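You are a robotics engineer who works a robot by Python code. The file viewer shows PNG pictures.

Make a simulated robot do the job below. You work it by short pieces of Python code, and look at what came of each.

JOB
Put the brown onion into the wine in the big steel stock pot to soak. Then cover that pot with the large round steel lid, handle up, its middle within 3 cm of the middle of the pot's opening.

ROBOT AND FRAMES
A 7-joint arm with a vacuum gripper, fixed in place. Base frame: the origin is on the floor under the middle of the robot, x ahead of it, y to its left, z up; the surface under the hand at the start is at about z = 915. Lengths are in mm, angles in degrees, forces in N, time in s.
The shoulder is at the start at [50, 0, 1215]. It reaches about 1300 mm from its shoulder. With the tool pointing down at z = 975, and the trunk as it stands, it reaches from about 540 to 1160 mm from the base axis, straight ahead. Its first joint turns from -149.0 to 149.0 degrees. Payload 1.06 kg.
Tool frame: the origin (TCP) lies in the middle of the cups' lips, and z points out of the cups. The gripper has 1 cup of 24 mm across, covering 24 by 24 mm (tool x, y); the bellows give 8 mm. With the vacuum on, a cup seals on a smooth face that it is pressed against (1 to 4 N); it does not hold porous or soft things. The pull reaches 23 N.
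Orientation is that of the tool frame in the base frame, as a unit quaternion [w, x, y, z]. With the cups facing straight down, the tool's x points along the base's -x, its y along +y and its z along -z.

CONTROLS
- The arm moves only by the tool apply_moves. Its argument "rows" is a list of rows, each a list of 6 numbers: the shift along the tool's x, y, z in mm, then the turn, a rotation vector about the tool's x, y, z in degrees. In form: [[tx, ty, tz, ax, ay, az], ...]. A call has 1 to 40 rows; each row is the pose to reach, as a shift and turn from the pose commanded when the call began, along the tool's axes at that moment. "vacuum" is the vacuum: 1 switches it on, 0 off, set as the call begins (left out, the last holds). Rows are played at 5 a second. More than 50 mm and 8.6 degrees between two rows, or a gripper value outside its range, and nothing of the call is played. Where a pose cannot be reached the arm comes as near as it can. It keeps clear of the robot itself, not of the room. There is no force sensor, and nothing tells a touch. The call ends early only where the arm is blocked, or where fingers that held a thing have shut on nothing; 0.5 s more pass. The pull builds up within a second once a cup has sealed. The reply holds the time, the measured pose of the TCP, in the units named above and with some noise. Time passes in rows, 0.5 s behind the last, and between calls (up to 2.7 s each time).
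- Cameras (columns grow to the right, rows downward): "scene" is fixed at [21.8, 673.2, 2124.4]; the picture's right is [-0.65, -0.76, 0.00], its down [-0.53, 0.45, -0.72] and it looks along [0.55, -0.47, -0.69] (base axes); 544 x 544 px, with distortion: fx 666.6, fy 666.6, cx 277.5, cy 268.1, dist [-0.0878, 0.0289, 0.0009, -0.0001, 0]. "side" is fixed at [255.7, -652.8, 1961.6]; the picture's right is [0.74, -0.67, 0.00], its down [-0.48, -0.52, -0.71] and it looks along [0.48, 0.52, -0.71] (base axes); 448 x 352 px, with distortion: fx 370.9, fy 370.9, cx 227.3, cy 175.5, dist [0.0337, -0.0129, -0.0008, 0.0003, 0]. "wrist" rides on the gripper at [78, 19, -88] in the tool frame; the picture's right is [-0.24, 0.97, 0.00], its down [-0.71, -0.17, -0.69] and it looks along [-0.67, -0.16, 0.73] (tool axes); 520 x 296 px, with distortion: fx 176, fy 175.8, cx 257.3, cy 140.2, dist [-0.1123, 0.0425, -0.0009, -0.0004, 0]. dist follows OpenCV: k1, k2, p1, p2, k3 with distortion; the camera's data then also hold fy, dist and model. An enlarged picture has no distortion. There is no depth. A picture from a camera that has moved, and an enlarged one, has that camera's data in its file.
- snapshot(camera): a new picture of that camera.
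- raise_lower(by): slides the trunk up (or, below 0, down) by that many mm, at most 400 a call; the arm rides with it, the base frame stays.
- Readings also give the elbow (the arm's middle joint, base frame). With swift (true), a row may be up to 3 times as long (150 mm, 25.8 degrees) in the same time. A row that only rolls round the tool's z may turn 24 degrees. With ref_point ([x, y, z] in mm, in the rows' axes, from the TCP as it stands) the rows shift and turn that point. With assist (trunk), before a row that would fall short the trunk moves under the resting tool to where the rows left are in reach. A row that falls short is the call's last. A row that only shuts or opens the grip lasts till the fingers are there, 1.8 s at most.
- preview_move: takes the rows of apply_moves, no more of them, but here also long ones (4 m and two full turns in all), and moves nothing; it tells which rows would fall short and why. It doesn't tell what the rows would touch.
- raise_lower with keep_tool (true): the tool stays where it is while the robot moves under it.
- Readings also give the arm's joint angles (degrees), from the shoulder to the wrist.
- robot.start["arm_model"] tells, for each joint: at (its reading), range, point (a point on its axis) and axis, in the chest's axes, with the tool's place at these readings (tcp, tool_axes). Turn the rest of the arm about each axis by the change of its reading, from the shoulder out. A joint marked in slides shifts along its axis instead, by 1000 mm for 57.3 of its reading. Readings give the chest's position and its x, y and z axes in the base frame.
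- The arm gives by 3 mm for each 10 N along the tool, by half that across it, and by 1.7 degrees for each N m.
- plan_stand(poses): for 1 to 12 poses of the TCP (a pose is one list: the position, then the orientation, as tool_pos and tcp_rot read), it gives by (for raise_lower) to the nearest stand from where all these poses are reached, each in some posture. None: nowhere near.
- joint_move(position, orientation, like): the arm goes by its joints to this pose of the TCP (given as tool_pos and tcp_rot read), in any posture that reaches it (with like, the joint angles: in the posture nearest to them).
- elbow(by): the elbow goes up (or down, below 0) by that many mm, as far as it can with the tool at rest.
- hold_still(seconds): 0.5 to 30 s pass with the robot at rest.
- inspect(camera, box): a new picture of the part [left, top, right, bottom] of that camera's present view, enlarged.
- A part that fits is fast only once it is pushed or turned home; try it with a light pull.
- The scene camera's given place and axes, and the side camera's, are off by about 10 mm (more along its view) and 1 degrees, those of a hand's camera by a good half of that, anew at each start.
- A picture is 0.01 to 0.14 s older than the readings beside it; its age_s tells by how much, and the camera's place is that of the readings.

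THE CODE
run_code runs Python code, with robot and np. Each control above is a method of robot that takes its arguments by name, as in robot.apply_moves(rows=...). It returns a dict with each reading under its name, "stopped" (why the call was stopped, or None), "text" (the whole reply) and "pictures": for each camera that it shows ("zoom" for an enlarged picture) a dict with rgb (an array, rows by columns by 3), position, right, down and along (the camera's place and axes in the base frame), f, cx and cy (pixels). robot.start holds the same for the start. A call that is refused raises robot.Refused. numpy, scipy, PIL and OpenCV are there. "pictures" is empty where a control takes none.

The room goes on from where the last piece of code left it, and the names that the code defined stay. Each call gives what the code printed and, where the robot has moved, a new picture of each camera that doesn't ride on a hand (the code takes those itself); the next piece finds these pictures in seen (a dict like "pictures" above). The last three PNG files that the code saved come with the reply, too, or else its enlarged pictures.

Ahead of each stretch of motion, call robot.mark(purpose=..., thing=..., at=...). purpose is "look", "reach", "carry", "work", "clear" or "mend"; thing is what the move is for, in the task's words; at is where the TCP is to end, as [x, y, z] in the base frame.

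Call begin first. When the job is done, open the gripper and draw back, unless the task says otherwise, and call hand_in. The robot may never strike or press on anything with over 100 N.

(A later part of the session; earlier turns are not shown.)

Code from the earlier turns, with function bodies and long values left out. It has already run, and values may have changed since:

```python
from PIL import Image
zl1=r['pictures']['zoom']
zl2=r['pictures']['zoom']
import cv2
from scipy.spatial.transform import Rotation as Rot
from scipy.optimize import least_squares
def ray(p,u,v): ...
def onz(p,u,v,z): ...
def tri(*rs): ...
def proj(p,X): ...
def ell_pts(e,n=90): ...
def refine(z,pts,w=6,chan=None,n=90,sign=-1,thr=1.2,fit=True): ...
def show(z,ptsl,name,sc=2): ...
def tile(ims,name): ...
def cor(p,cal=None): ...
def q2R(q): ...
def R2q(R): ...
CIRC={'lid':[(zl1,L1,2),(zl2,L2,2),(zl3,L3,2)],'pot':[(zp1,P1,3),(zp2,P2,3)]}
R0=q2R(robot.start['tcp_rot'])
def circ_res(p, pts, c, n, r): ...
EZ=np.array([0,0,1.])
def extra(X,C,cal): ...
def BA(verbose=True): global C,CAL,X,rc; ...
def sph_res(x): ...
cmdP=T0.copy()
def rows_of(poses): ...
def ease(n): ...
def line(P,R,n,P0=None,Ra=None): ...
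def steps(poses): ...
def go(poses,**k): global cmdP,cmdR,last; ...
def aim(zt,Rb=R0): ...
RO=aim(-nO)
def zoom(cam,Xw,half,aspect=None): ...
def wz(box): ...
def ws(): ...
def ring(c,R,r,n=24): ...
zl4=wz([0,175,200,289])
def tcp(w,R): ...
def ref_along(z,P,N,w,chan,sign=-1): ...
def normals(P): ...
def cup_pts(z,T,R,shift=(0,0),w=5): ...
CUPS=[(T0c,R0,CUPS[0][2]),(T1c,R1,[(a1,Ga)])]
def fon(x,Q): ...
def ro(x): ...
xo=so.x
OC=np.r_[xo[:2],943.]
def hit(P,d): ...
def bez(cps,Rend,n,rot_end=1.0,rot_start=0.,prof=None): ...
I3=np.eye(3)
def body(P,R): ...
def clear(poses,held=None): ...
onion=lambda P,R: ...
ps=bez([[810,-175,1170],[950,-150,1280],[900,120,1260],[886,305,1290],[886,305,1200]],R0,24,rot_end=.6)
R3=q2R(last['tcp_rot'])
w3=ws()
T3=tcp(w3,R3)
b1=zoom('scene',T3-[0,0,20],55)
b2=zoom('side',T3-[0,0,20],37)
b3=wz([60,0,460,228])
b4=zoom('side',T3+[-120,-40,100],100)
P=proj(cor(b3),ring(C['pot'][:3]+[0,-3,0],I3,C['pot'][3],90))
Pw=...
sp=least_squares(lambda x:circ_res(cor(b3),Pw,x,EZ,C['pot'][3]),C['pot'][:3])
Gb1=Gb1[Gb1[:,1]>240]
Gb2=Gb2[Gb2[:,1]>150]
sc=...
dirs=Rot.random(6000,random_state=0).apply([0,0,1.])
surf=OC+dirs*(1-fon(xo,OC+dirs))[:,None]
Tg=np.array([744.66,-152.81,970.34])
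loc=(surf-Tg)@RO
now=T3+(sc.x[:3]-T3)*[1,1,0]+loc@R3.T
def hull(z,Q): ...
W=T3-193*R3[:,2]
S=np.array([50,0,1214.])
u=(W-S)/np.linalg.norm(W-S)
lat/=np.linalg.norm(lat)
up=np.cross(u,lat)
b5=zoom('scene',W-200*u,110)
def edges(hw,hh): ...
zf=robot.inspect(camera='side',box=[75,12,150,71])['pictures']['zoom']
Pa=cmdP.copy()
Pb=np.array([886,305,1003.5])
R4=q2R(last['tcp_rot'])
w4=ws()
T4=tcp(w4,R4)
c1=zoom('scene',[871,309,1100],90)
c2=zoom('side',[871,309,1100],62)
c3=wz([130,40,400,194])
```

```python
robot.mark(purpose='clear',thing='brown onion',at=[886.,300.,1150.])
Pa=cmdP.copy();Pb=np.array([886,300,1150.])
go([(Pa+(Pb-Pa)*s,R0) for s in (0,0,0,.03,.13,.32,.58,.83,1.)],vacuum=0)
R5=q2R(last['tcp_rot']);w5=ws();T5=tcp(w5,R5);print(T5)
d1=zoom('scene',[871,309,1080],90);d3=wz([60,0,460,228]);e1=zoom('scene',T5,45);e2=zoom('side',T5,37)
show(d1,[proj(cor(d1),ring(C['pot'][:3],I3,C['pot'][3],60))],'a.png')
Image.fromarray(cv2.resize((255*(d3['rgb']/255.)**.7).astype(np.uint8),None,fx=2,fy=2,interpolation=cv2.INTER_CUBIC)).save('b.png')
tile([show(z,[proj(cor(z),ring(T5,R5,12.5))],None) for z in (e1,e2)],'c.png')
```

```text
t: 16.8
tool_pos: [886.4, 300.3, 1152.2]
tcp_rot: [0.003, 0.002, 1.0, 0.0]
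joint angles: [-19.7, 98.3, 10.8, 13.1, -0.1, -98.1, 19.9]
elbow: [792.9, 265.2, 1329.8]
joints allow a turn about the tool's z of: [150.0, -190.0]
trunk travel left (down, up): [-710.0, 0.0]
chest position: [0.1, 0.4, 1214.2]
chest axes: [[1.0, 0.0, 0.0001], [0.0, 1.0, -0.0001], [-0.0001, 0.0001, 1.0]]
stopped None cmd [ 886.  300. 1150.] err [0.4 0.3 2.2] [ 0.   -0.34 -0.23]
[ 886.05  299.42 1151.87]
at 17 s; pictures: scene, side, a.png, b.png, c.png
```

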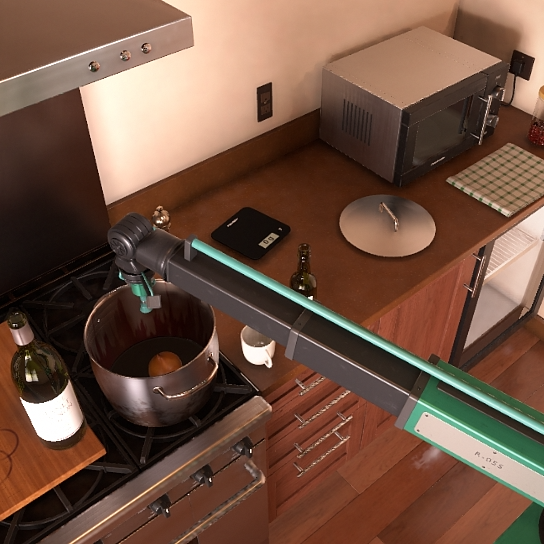

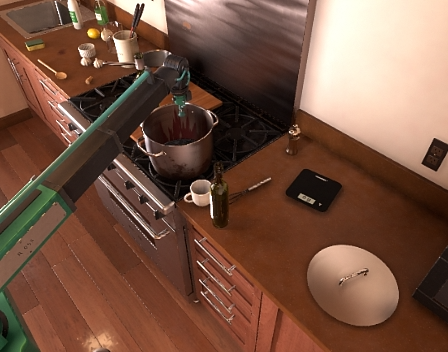

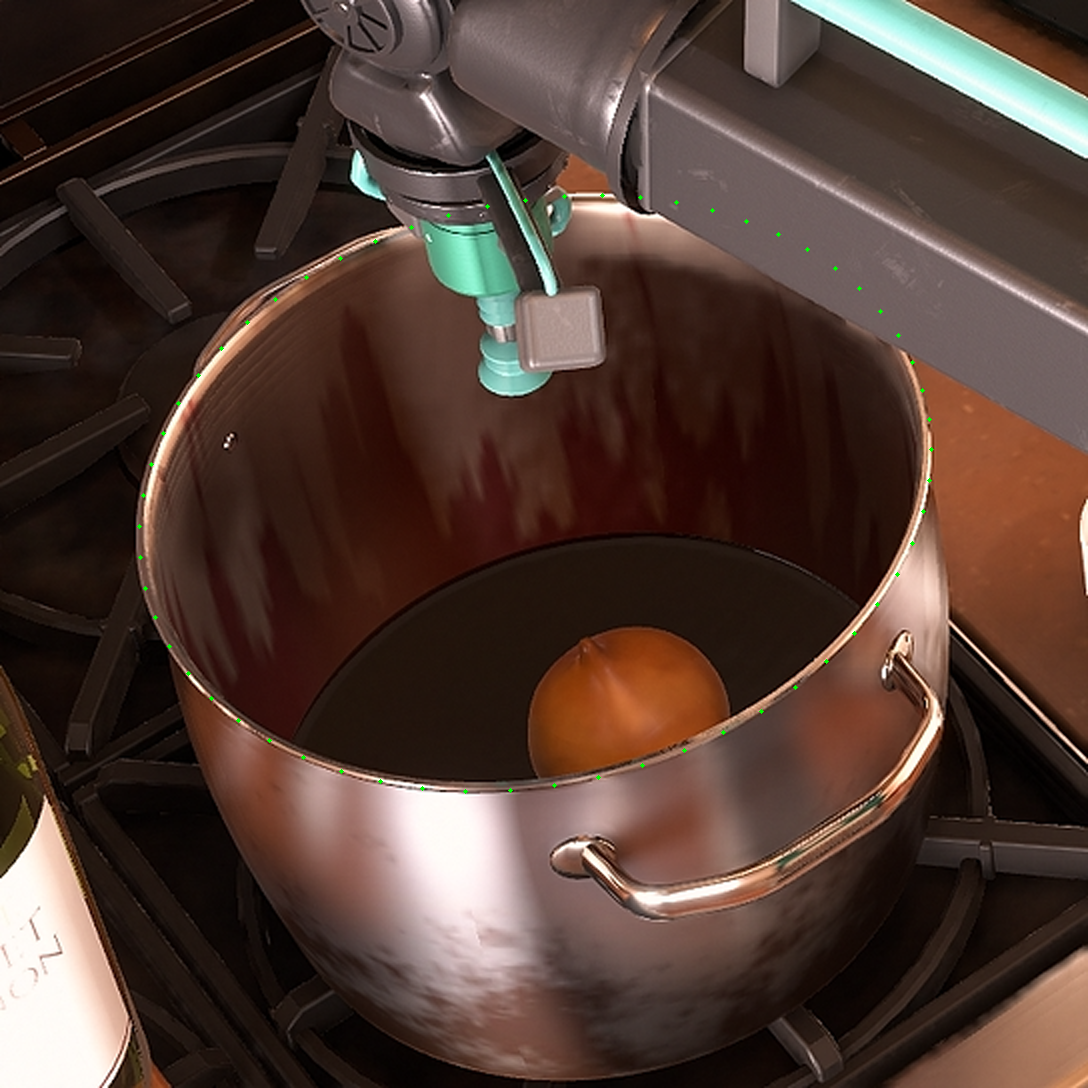

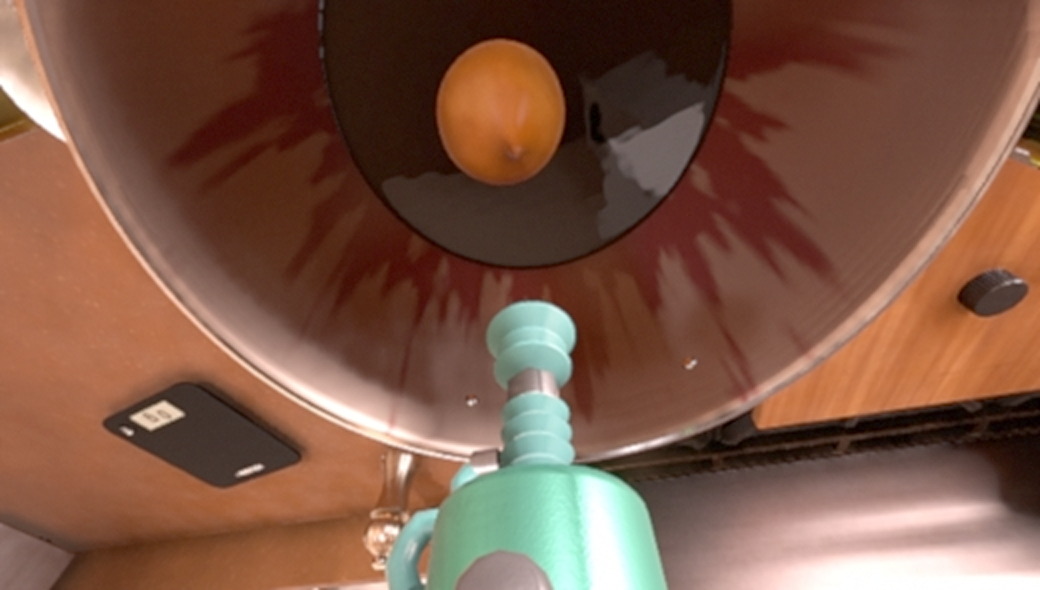

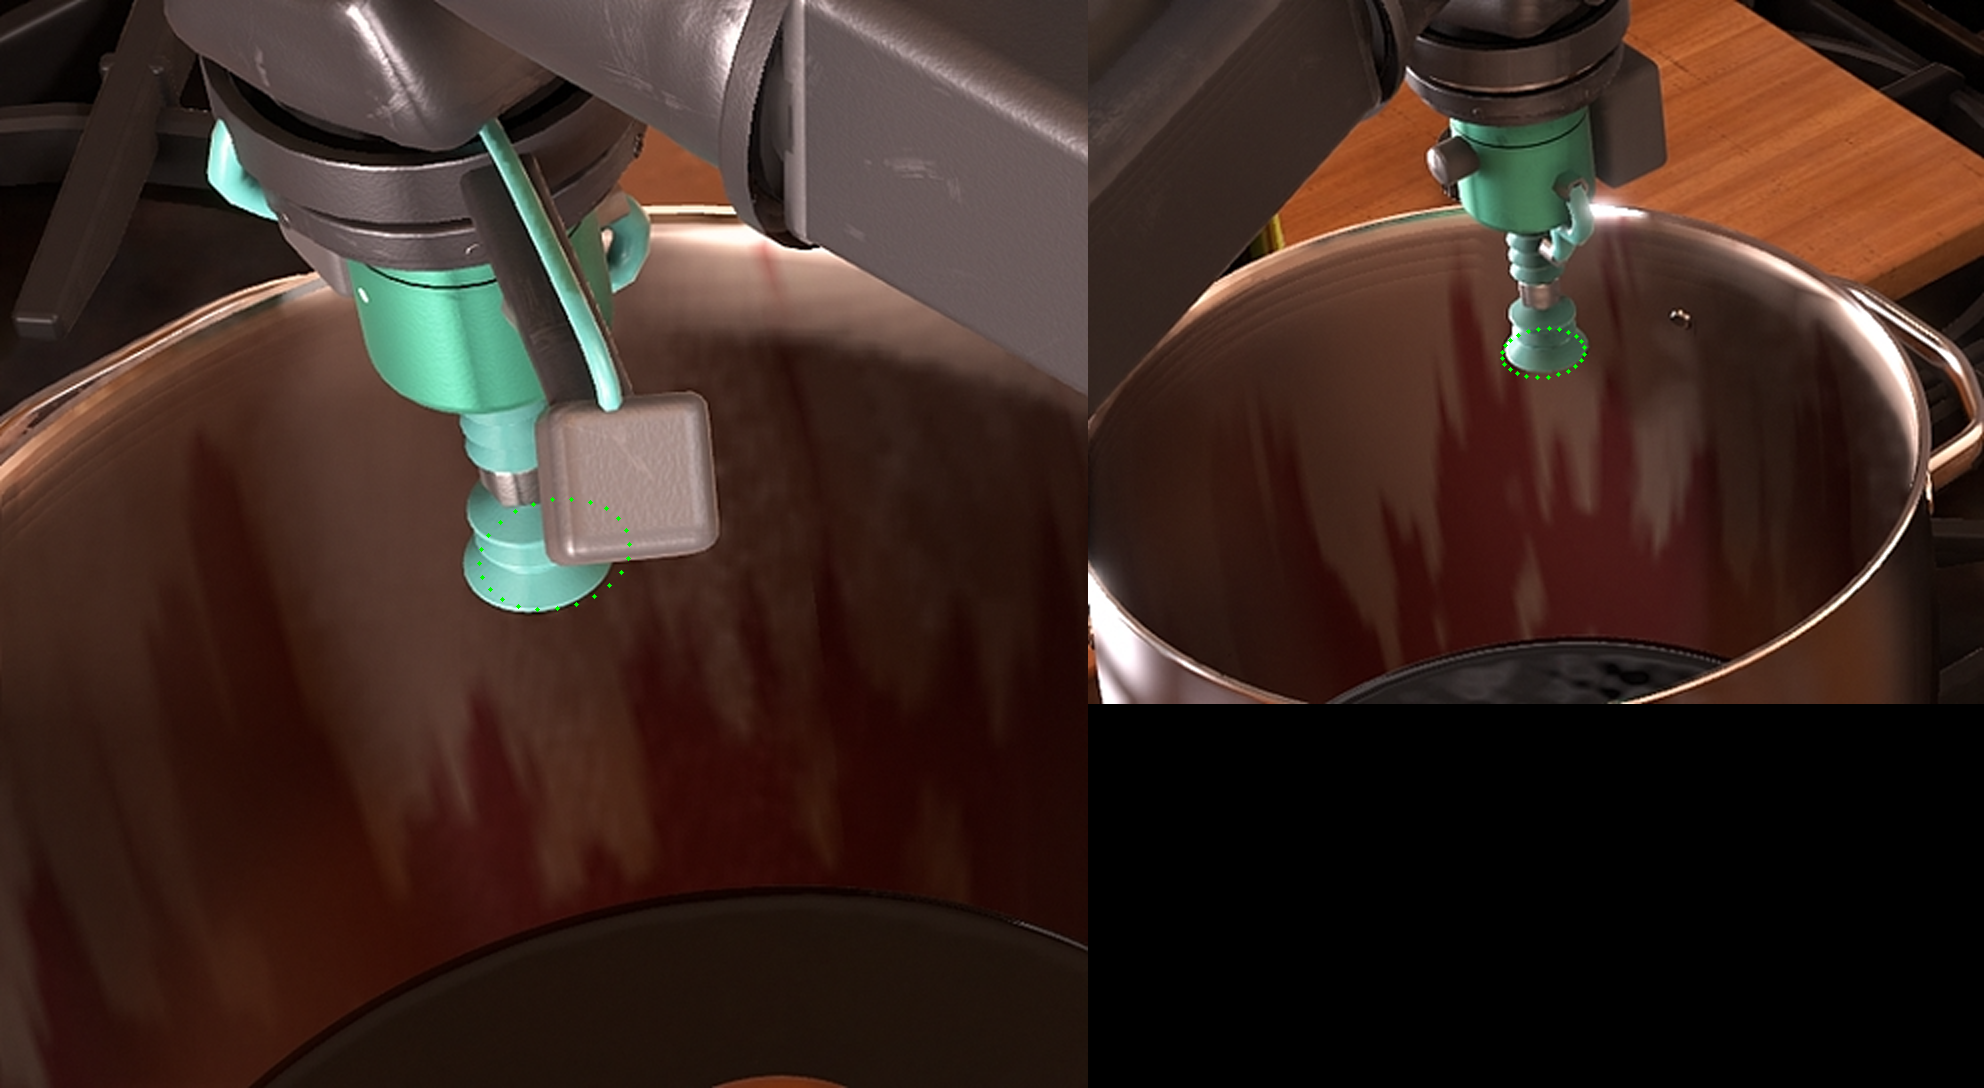

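```python
Ge1=cup_pts(e1,T5,R5,(-9,1),3);Ge1=Ge1[(Ge1[:,1]>285)];Ge2=cup_pts(e2,T5,R5,(1,-1.5),3)
CUPS.append(((T5+np.array(last['tool_pos']))/2,R5,[(e1,Ge1),(e2,Ge2)]))
CIRC['pot'].append((b3,Pw,3))
BA()
print('bar',tri(ray(cor(zl1),244,161),ray(cor(zl2),274,124),ray(cor(zl4),305,214)),tri(ray(cor(zl1),308,238),ray(cor(zl2),190,159),ray(cor(zl4),236,218)))
hd=X['hf']-X['hn'];hd[2]=0;hd/=np.linalg.norm(hd);hp=np.cross(EZ,hd);LC=C['lid'][:3].copy();print(hd,hp,(X['hf']+X['hn'])/2)
PL=np.r_[LC[:2],X['hn'][2]+1.2]-20.5*hp
nL=EZ-np.tan(np.radians(1.7))*hp;nL/=np.linalg.norm(nL);RL=aim(-nL)
preL=PL+50*nL
ps=bez([[890,220,1230],[920,-150,1250],[920,-500,1190],preL],RL,27)
print(PL,preL,steps(ps).max(0));clear(ps);print(np.array([p for p,_ in ps]))
print(robot.preview_move(rows=rows_of(ps+[(PL-4*nL,RL)]))['text'])
```

```text
{'scene': array([ 3.96, -5.46, -3.32, -0.32, -0.7 ,  0.06]), 'side': array([ 6.81, -1.04,  5.07,  0.15, -0.62, -0.1 ]), 'wrist': array([-5.36,  5.37, -2.76,  0.34,  0.13,  0.24])} [12.45 -0.09] [[-0.21  0.03 -0.04]
 [ 0.04 -0.13  0.12]
 [ 0.19  0.24 -0.11]]
tip [ 763.48 -128.16  991.08] [0.88 0.61 0.88]
d1 [1083.62 -136.95  933.46] [0.89 0.69 0.85]
d2 [1097.4  -195.82  933.46] [0.94 0.73 0.85]
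d3 [1073.79 -201.36  933.45] [0.9  0.7  0.85]
d4 [1060.03 -142.67  933.45] [0.86 0.68 0.85]
screw [1394.71 -419.27 1120.89] [1.44 1.03 1.25]
g1 [1392.2  -419.13 1133.52] [1.33 0.99 1.18]
g2 [1392.2  -419.13 1093.68] [1.33 0.99 1.22]
hl [712.22  36.14 807.08] [0.96 0.78 1.23]
hr [ 711.73 -162.89  807.09] [1.   0.84 1.23]
hr2 [ 711.74 -162.89  660.67] [1.01 0.85 1.78]
hl2 [712.2   36.13 660.66] [0.98 0.8  1.79]
wh [954.26   9.33 927.06] [1.29 0.92 1.37]
riv [ 985.25  368.89 1080.16] [1.3  0.8  1.41]
hn [ 883.81 -458.67  933.85] [1.45 1.51 1.57]
hf [ 969.09 -488.47  934.17] [1.74 1.67 1.83]
lid [ 926.26 -473.5   922.15  134.36] [0.91 0.72 0.78 0.18]
pot [ 869.44  307.16 1119.34  132.22] [0.77 0.48 0.85 0.3 ]
{'prior': 0.6, 'tip': 0.45, 'd1': 0.49, 'd2': 0.71, 'd3': 0.3, 'd4': 0.48, 'screw': 0.03, 'g1': 0.12, 'g2': 0.1, 'hl': 0.25, 'hr': 0.3, 'hr2': 0.32, 'hl2': 0.46, 'wh': 0.5, 'riv': 0.05, 'hn': 0.27, 'hf': 0.32, 'clid': 0.11, 'cpot': 0.35, 'cup0': 0.1, 'cup1': 0.07, 'cup2': 0.18, 'extra': 0.1}
bar (array([ 965.27, -487.41,  964.42]), [np.float64(0.3913188255980781), np.float64(0.7679776925754703), np.float64(0.7303731011947268)]) (array([ 886.4 , -459.54,  966.49]), [np.float64(2.7341267074844633), np.float64(3.070774441652049), np.float64(0.4593008473014109)])
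[ 0.94 -0.33  0.  ] [ 0.33  0.94 -0.  ] [ 926.45 -473.57  934.01]
[ 919.5  -492.85  935.05] [ 919.01 -494.25  985.03] [50.5   0.09]
{('cup', 'oil'): 96, ('cup', 'pot'): 64, ('hand', 'oil'): 103, ('cam', 'oil'): 91}
[[ 886.14  297.36 1152.51]
 [ 886.6   289.1  1159.11]
 [ 887.48  274.68 1167.95]
 [ 888.8   254.03 1177.45]
 [ 890.52  227.58 1186.6 ]
 [ 892.55  195.94 1194.83]
 [ 894.82  159.77 1201.83]
 [ 897.24  119.71 1207.41]
 [ 899.75   76.4  1211.42]
 [ 902.27   30.46 1213.73]
 [ 904.76  -17.48 1214.24]
 [ 907.15  -66.79 1212.82]
 [ 909.4  -116.84 1209.34]
 [ 911.47 -166.98 1203.68]
 [ 913.34 -216.52 1195.66]
 [ 914.96 -264.74 1185.11]
 [ 916.33 -310.85 1171.85]
 [ 917.43 -353.96 1155.67]
 [ 918.25 -393.02 1136.45]
 [ 918.81 -426.85 1114.19]
 [ 919.12 -454.12 1089.38]
 [ 919.23 -473.82 1063.27]
 [ 919.22 -485.94 1038.03]
 [ 919.15 -491.91 1016.07]
 [ 919.08 -494.    999.26]
 [ 919.03 -494.31  988.68]
 [ 919.01 -494.25  985.03]]
every row is in reach
at 17 s; pictures: scene, side
```

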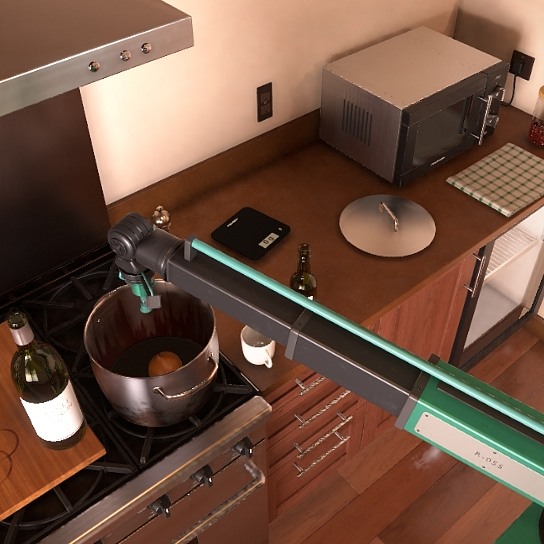

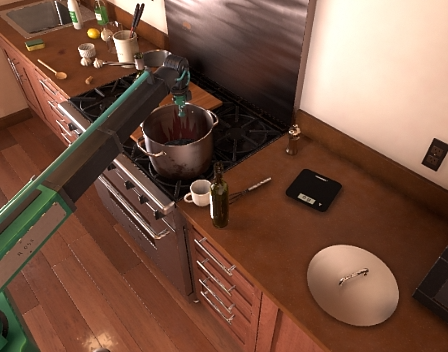

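```python
ps=bez([[890,220,1230],[920,-150,1250],[920,-500,1190],preL],RL,28);print(steps(ps).max(0))
robot.mark(purpose='reach',thing='large round steel lid',at=[float(v) for v in PL])
go(ps)
R6=q2R(last['tcp_rot']);w6=ws();T6=tcp(w6,R6);print(T6)
f1=zoom('scene',T6-[0,0,20],45);f2=zoom('side',T6-[0,0,20],37);f3=wz([130,0,430,170]);f4=wz([60,0,460,228])
tile([show(z,[proj(cor(z),ring(T6,R6,12.5)),proj(cor(z),ring(PL,RL,12.5))],None) for z in (f1,f2)],'a.png')
show(f3,[proj(cor(f3),ring(T6,R6,12.5)),proj(cor(f3),ring(PL,RL,12.5)),proj(cor(f3),ring(PL+30*nL,RL,12.5)),proj(cor(f3),[X['hn'],X['hf']]+[np.r_[LC[:2],965]+hd*t for t in range(-40,41,10)]),proj(cor(f3),ring(LC,I3,C['lid'][3],60))],'b.png',3);
```

```text
[48.64  0.09]
t: 22.8
tool_pos: [918.5, -494.3, 984.9]
tcp_rot: [0.005, 0.001, 1.0, 0.013]
joint angles: [29.9, 87.9, 14.0, 15.8, 1.6, -88.2, -29.8]
elbow: [830.0, -449.0, 1180.6]
joints allow a turn about the tool's z of: [200.0, -140.0]
trunk travel left (down, up): [-710.0, 0.0]
chest position: [0.3, 0.3, 1214.2]
chest axes: [[1.0, 0.0, 0.0], [0.0, 1.0, 0.0], [0.0, 0.0, 1.0]]
stopped None cmd [ 919.01 -494.25  985.03] err [-0.51 -0.05 -0.13] [-0.11 -0.01 -0.12]
[ 918.14 -493.94  984.42]
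at 23 s; pictures: scene, side, a.png, b.png
```

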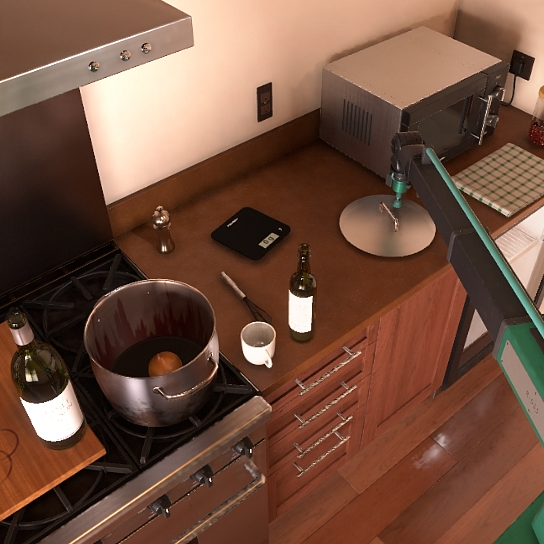

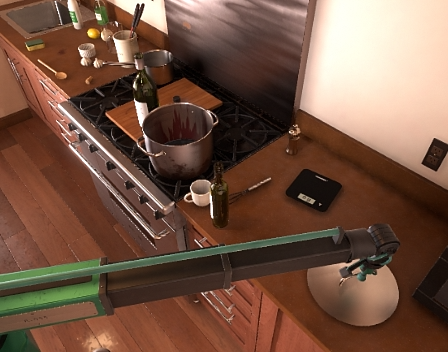

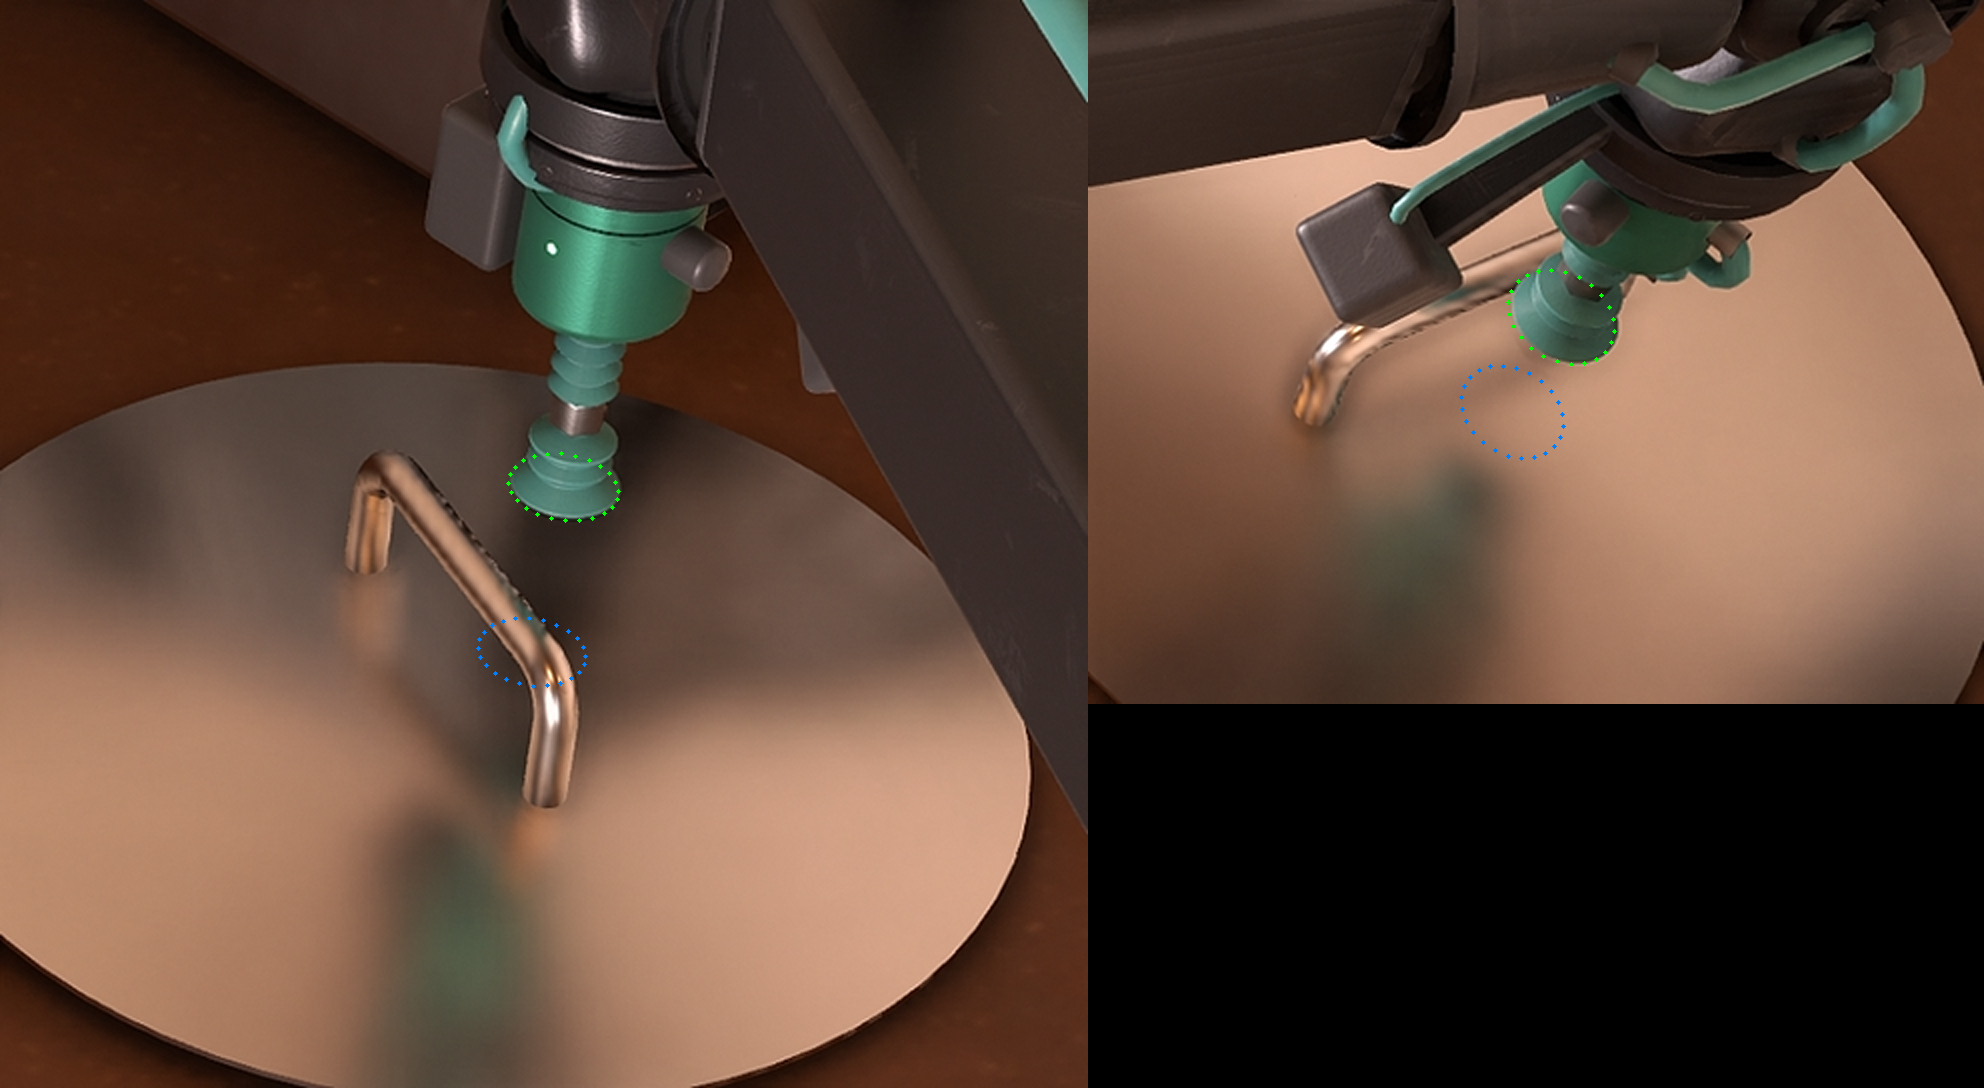

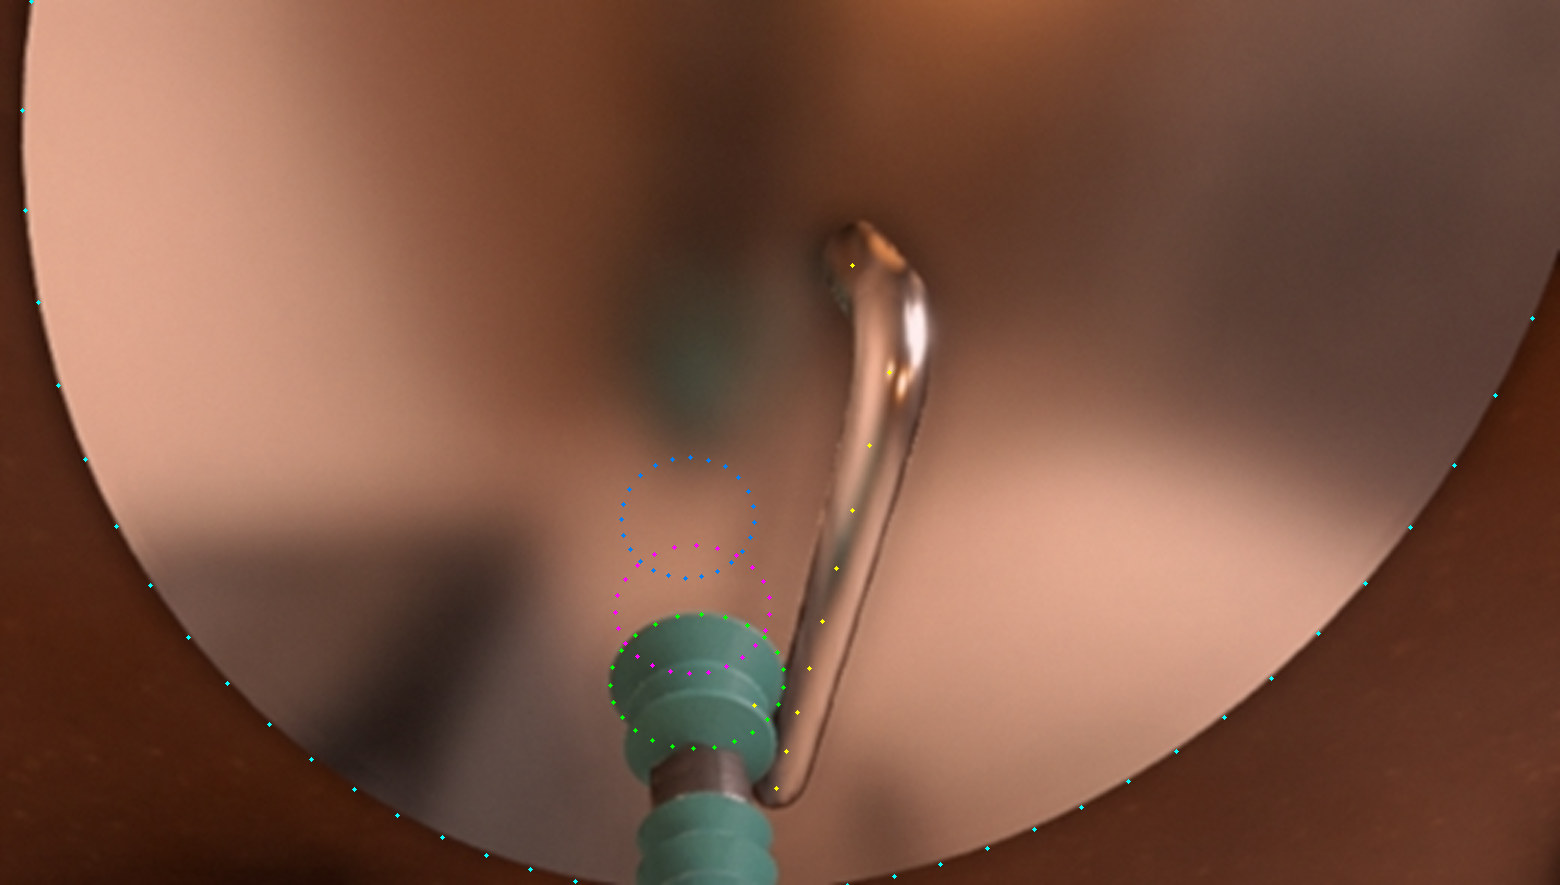

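```python
tgt=PL+1.0*hp+0.6*hd-3.0*nL
robot.mark(purpose='reach',thing='large round steel lid',at=[float(v) for v in tgt])
Pa=cmdP.copy()
go([(Pa+(tgt-Pa)*s,RL) for s in (.12,.35,.58,.76,.87,.94,.98,1.)],vacuum=1)
R7=q2R(last['tcp_rot']);w7=ws();T7=tcp(w7,R7);print(T7)
g1=zoom('scene',T7+[0,0,10],55);g2=zoom('side',T7+[0,0,10],60);g3=wz([60,0,460,228])
tile([show(z,[proj(cor(z),ring(T7,R7,12.5)),proj(cor(z),ring(LC,I3,C['lid'][3],60))],None) for z in (g1,g2)],'a.png')
show(g3,[proj(cor(g3),ring(T7,R7,12.5)),proj(cor(g3),ring(LC,I3,C['lid'][3],60))],'b.png',3);
```

```text
t: 24.5
tool_pos: [919.4, -493.2, 936.7]
tcp_rot: [0.006, 0.001, 1.0, 0.014]
joint angles: [29.8, 85.1, 14.2, 15.9, 1.7, -85.3, -29.8]
elbow: [837.1, -449.4, 1136.3]
joints allow a turn about the tool's z of: [200.0, -140.0]
trunk travel left (down, up): [-710.0, 0.0]
chest position: [-1.3, 0.5, 1215.2]
chest axes: [[1.0, 0.0, 0.0006], [0.0, 1.0, -0.0003], [-0.0006, 0.0003, 1.0]]
stopped None cmd [ 920.42 -492.02  932.05] err [-1.02 -1.18  4.65] [-0.   -0.13 -0.12]
[ 921.92 -492.97  936.35]
at 25 s; pictures: scene, side, a.png, b.png
```

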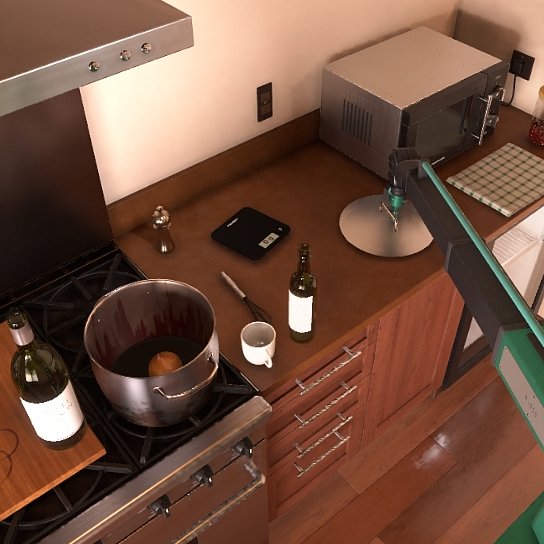

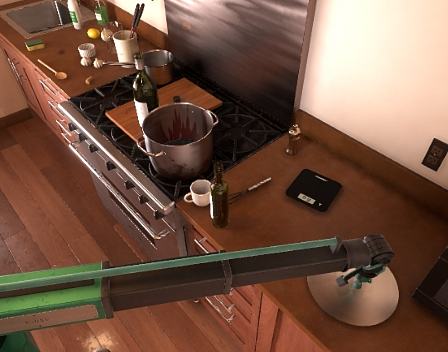

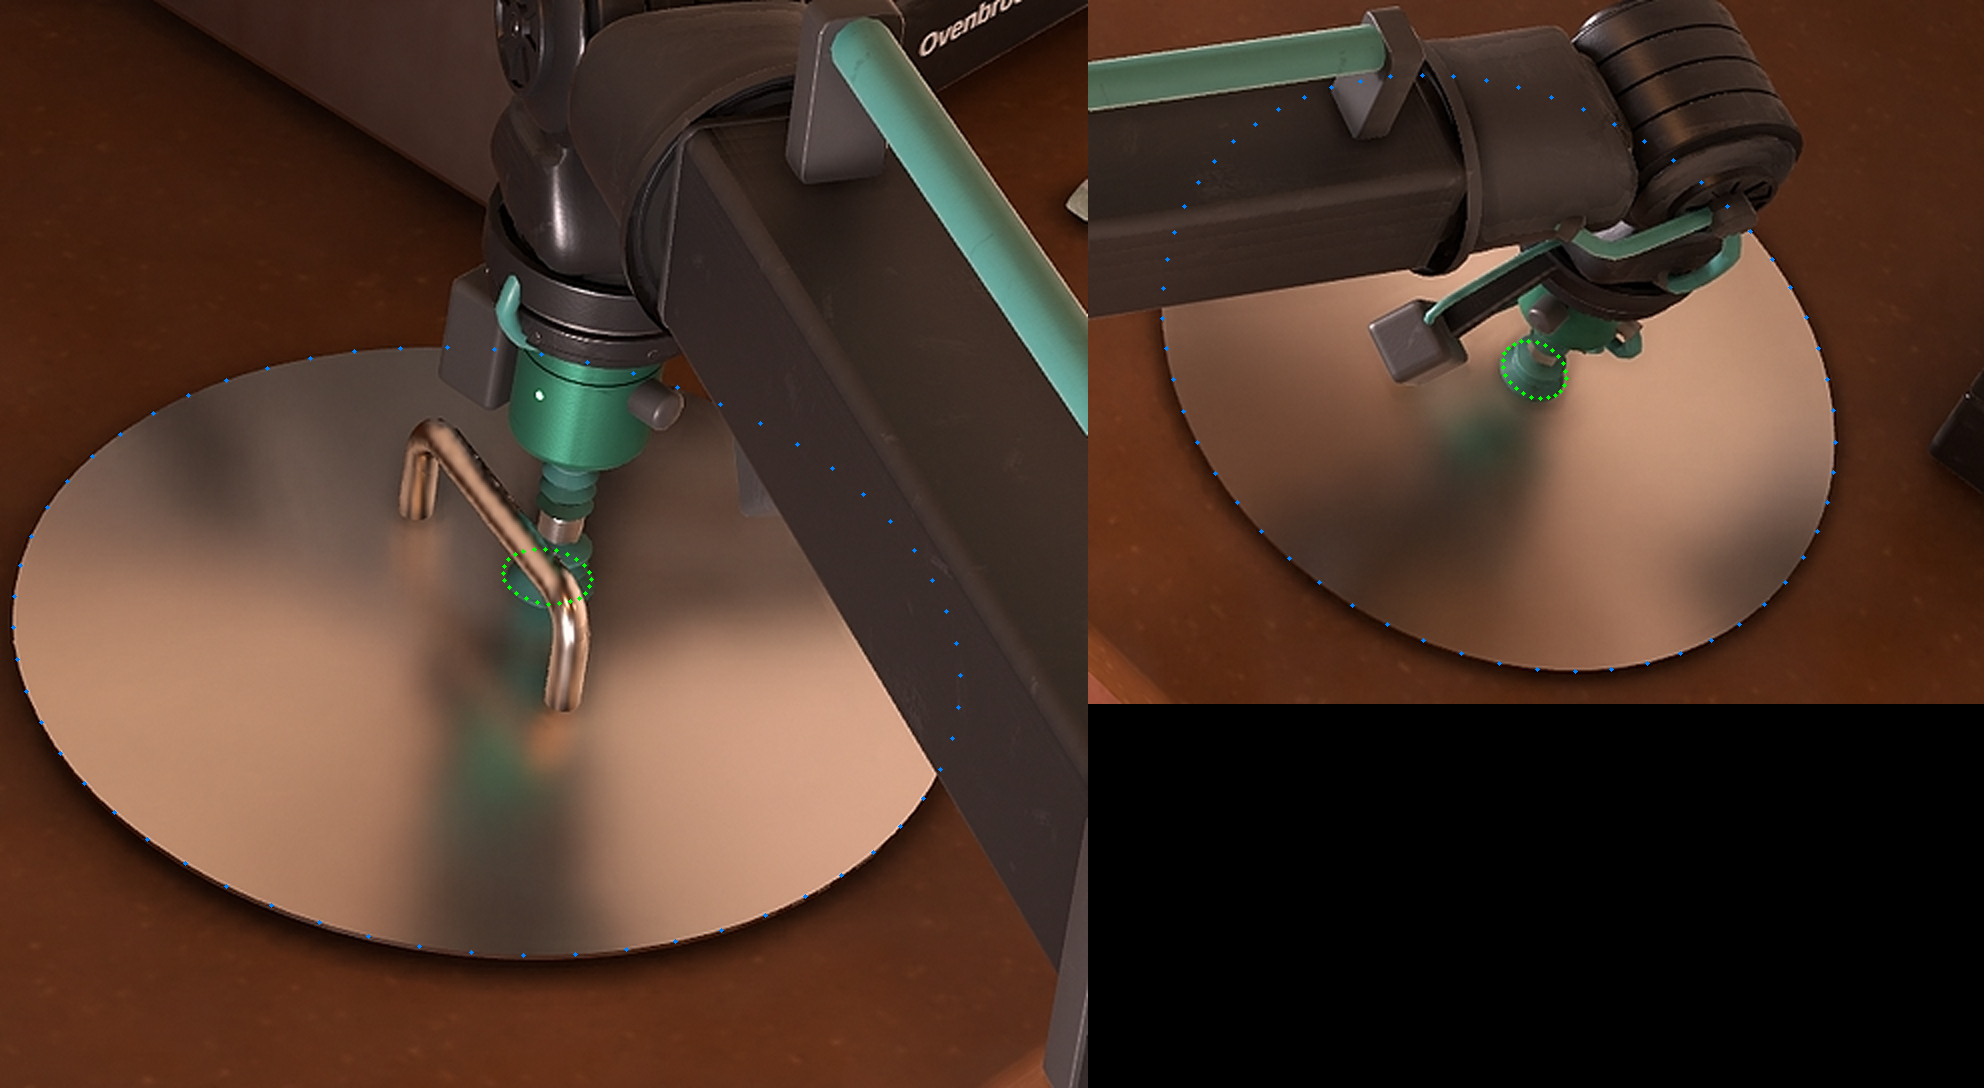

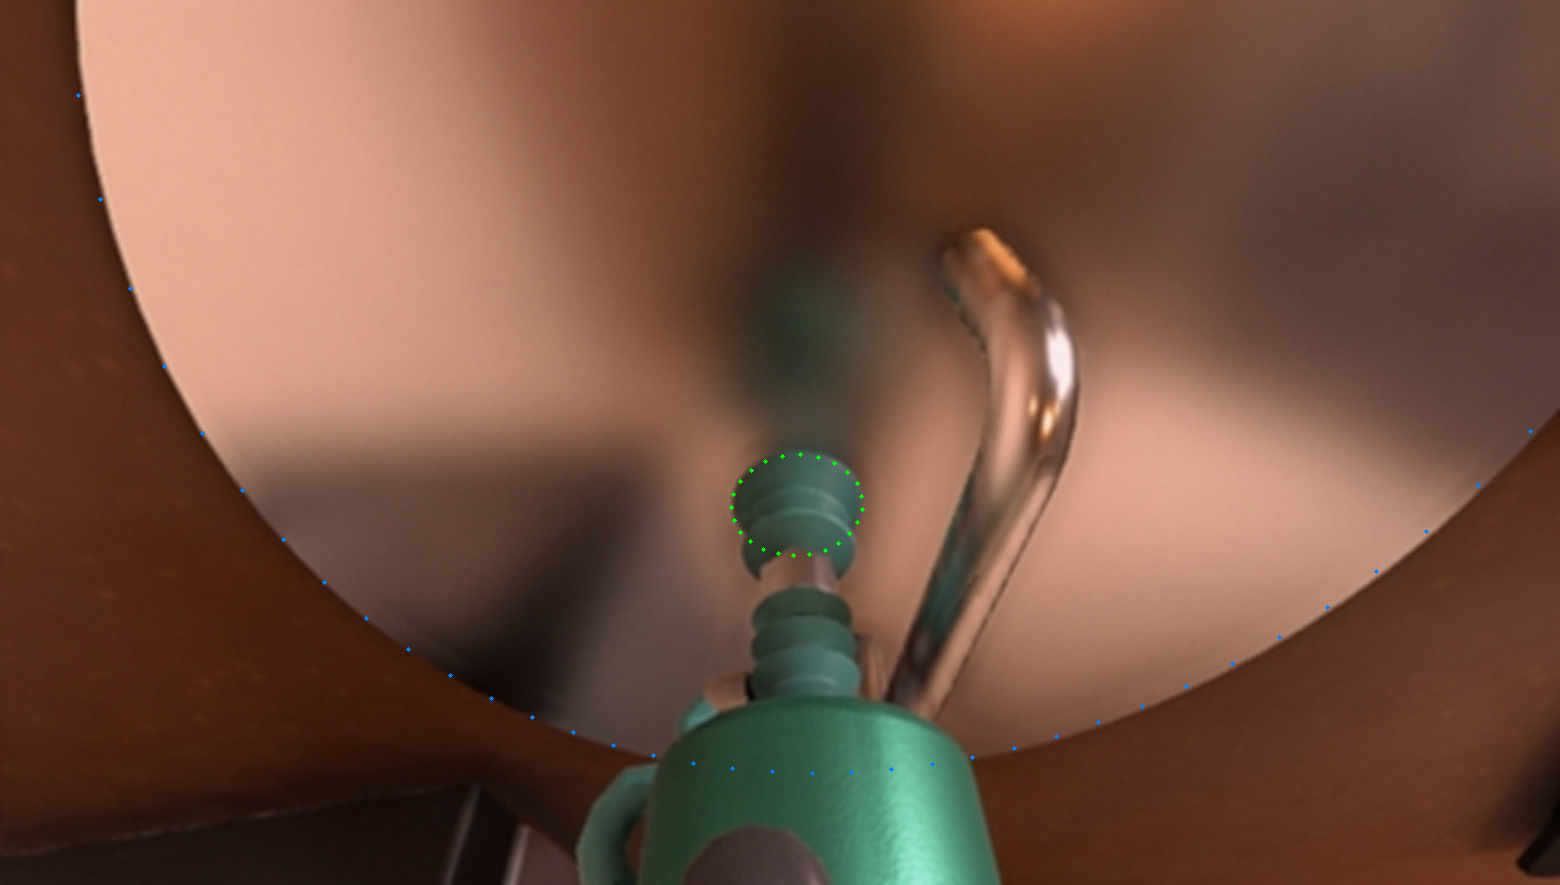

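```python
Tg=np.array([920.5,-493.1,936.5]);dL=LC-Tg;print(dL)
fin=np.r_[C['pot'][:2],C['pot'][2]+2]-dL
robot.mark(purpose='carry',thing='large round steel lid',at=[float(v) for v in fin])
Pa=cmdP.copy()
go([(Pa+[0,0,d],RL) for d in (1,3,6,10,16,25,34,40)])
R8=q2R(last['tcp_rot']);w8=ws();T8=(tcp(w8,R8)+last['tool_pos'])/2;print(T8)
h1=zoom('scene',T8+[0,0,0],60);h2=zoom('side',T8+[0,0,0],65);h3=wz([60,0,460,228])
tile([show(z,[proj(cor(z),ring(T8+dL,I3,C['lid'][3],60))],None) for z in (h1,h2)],'a.png')
show(h3,[proj(cor(h3),ring(T8+dL,I3,C['lid'][3],60))],'b.png',3);
```

```text
[  5.76  19.6  -14.35]
t: 26.6
tool_pos: [919.5, -491.9, 971.6]
tcp_rot: [0.004, 0.001, 1.0, 0.013]
joint angles: [29.8, 87.1, 14.1, 15.8, 1.4, -87.4, -29.7]
elbow: [831.3, -445.9, 1169.9]
joints allow a turn about the tool's z of: [200.0, -140.0]
trunk travel left (down, up): [-710.0, 0.0]
chest position: [1.3, 0.0, 1215.3]
chest axes: [[1.0, 0.0, -0.0003], [0.0, 1.0, 0.0002], [0.0003, -0.0002, 1.0]]
stopped None cmd [ 920.42 -492.02  972.05] err [-0.92  0.12 -0.45] [-0.11  0.1  -0.11]
[ 920.08 -491.92  971.53]
at 27 s; pictures: scene, side, a.png, b.png
```

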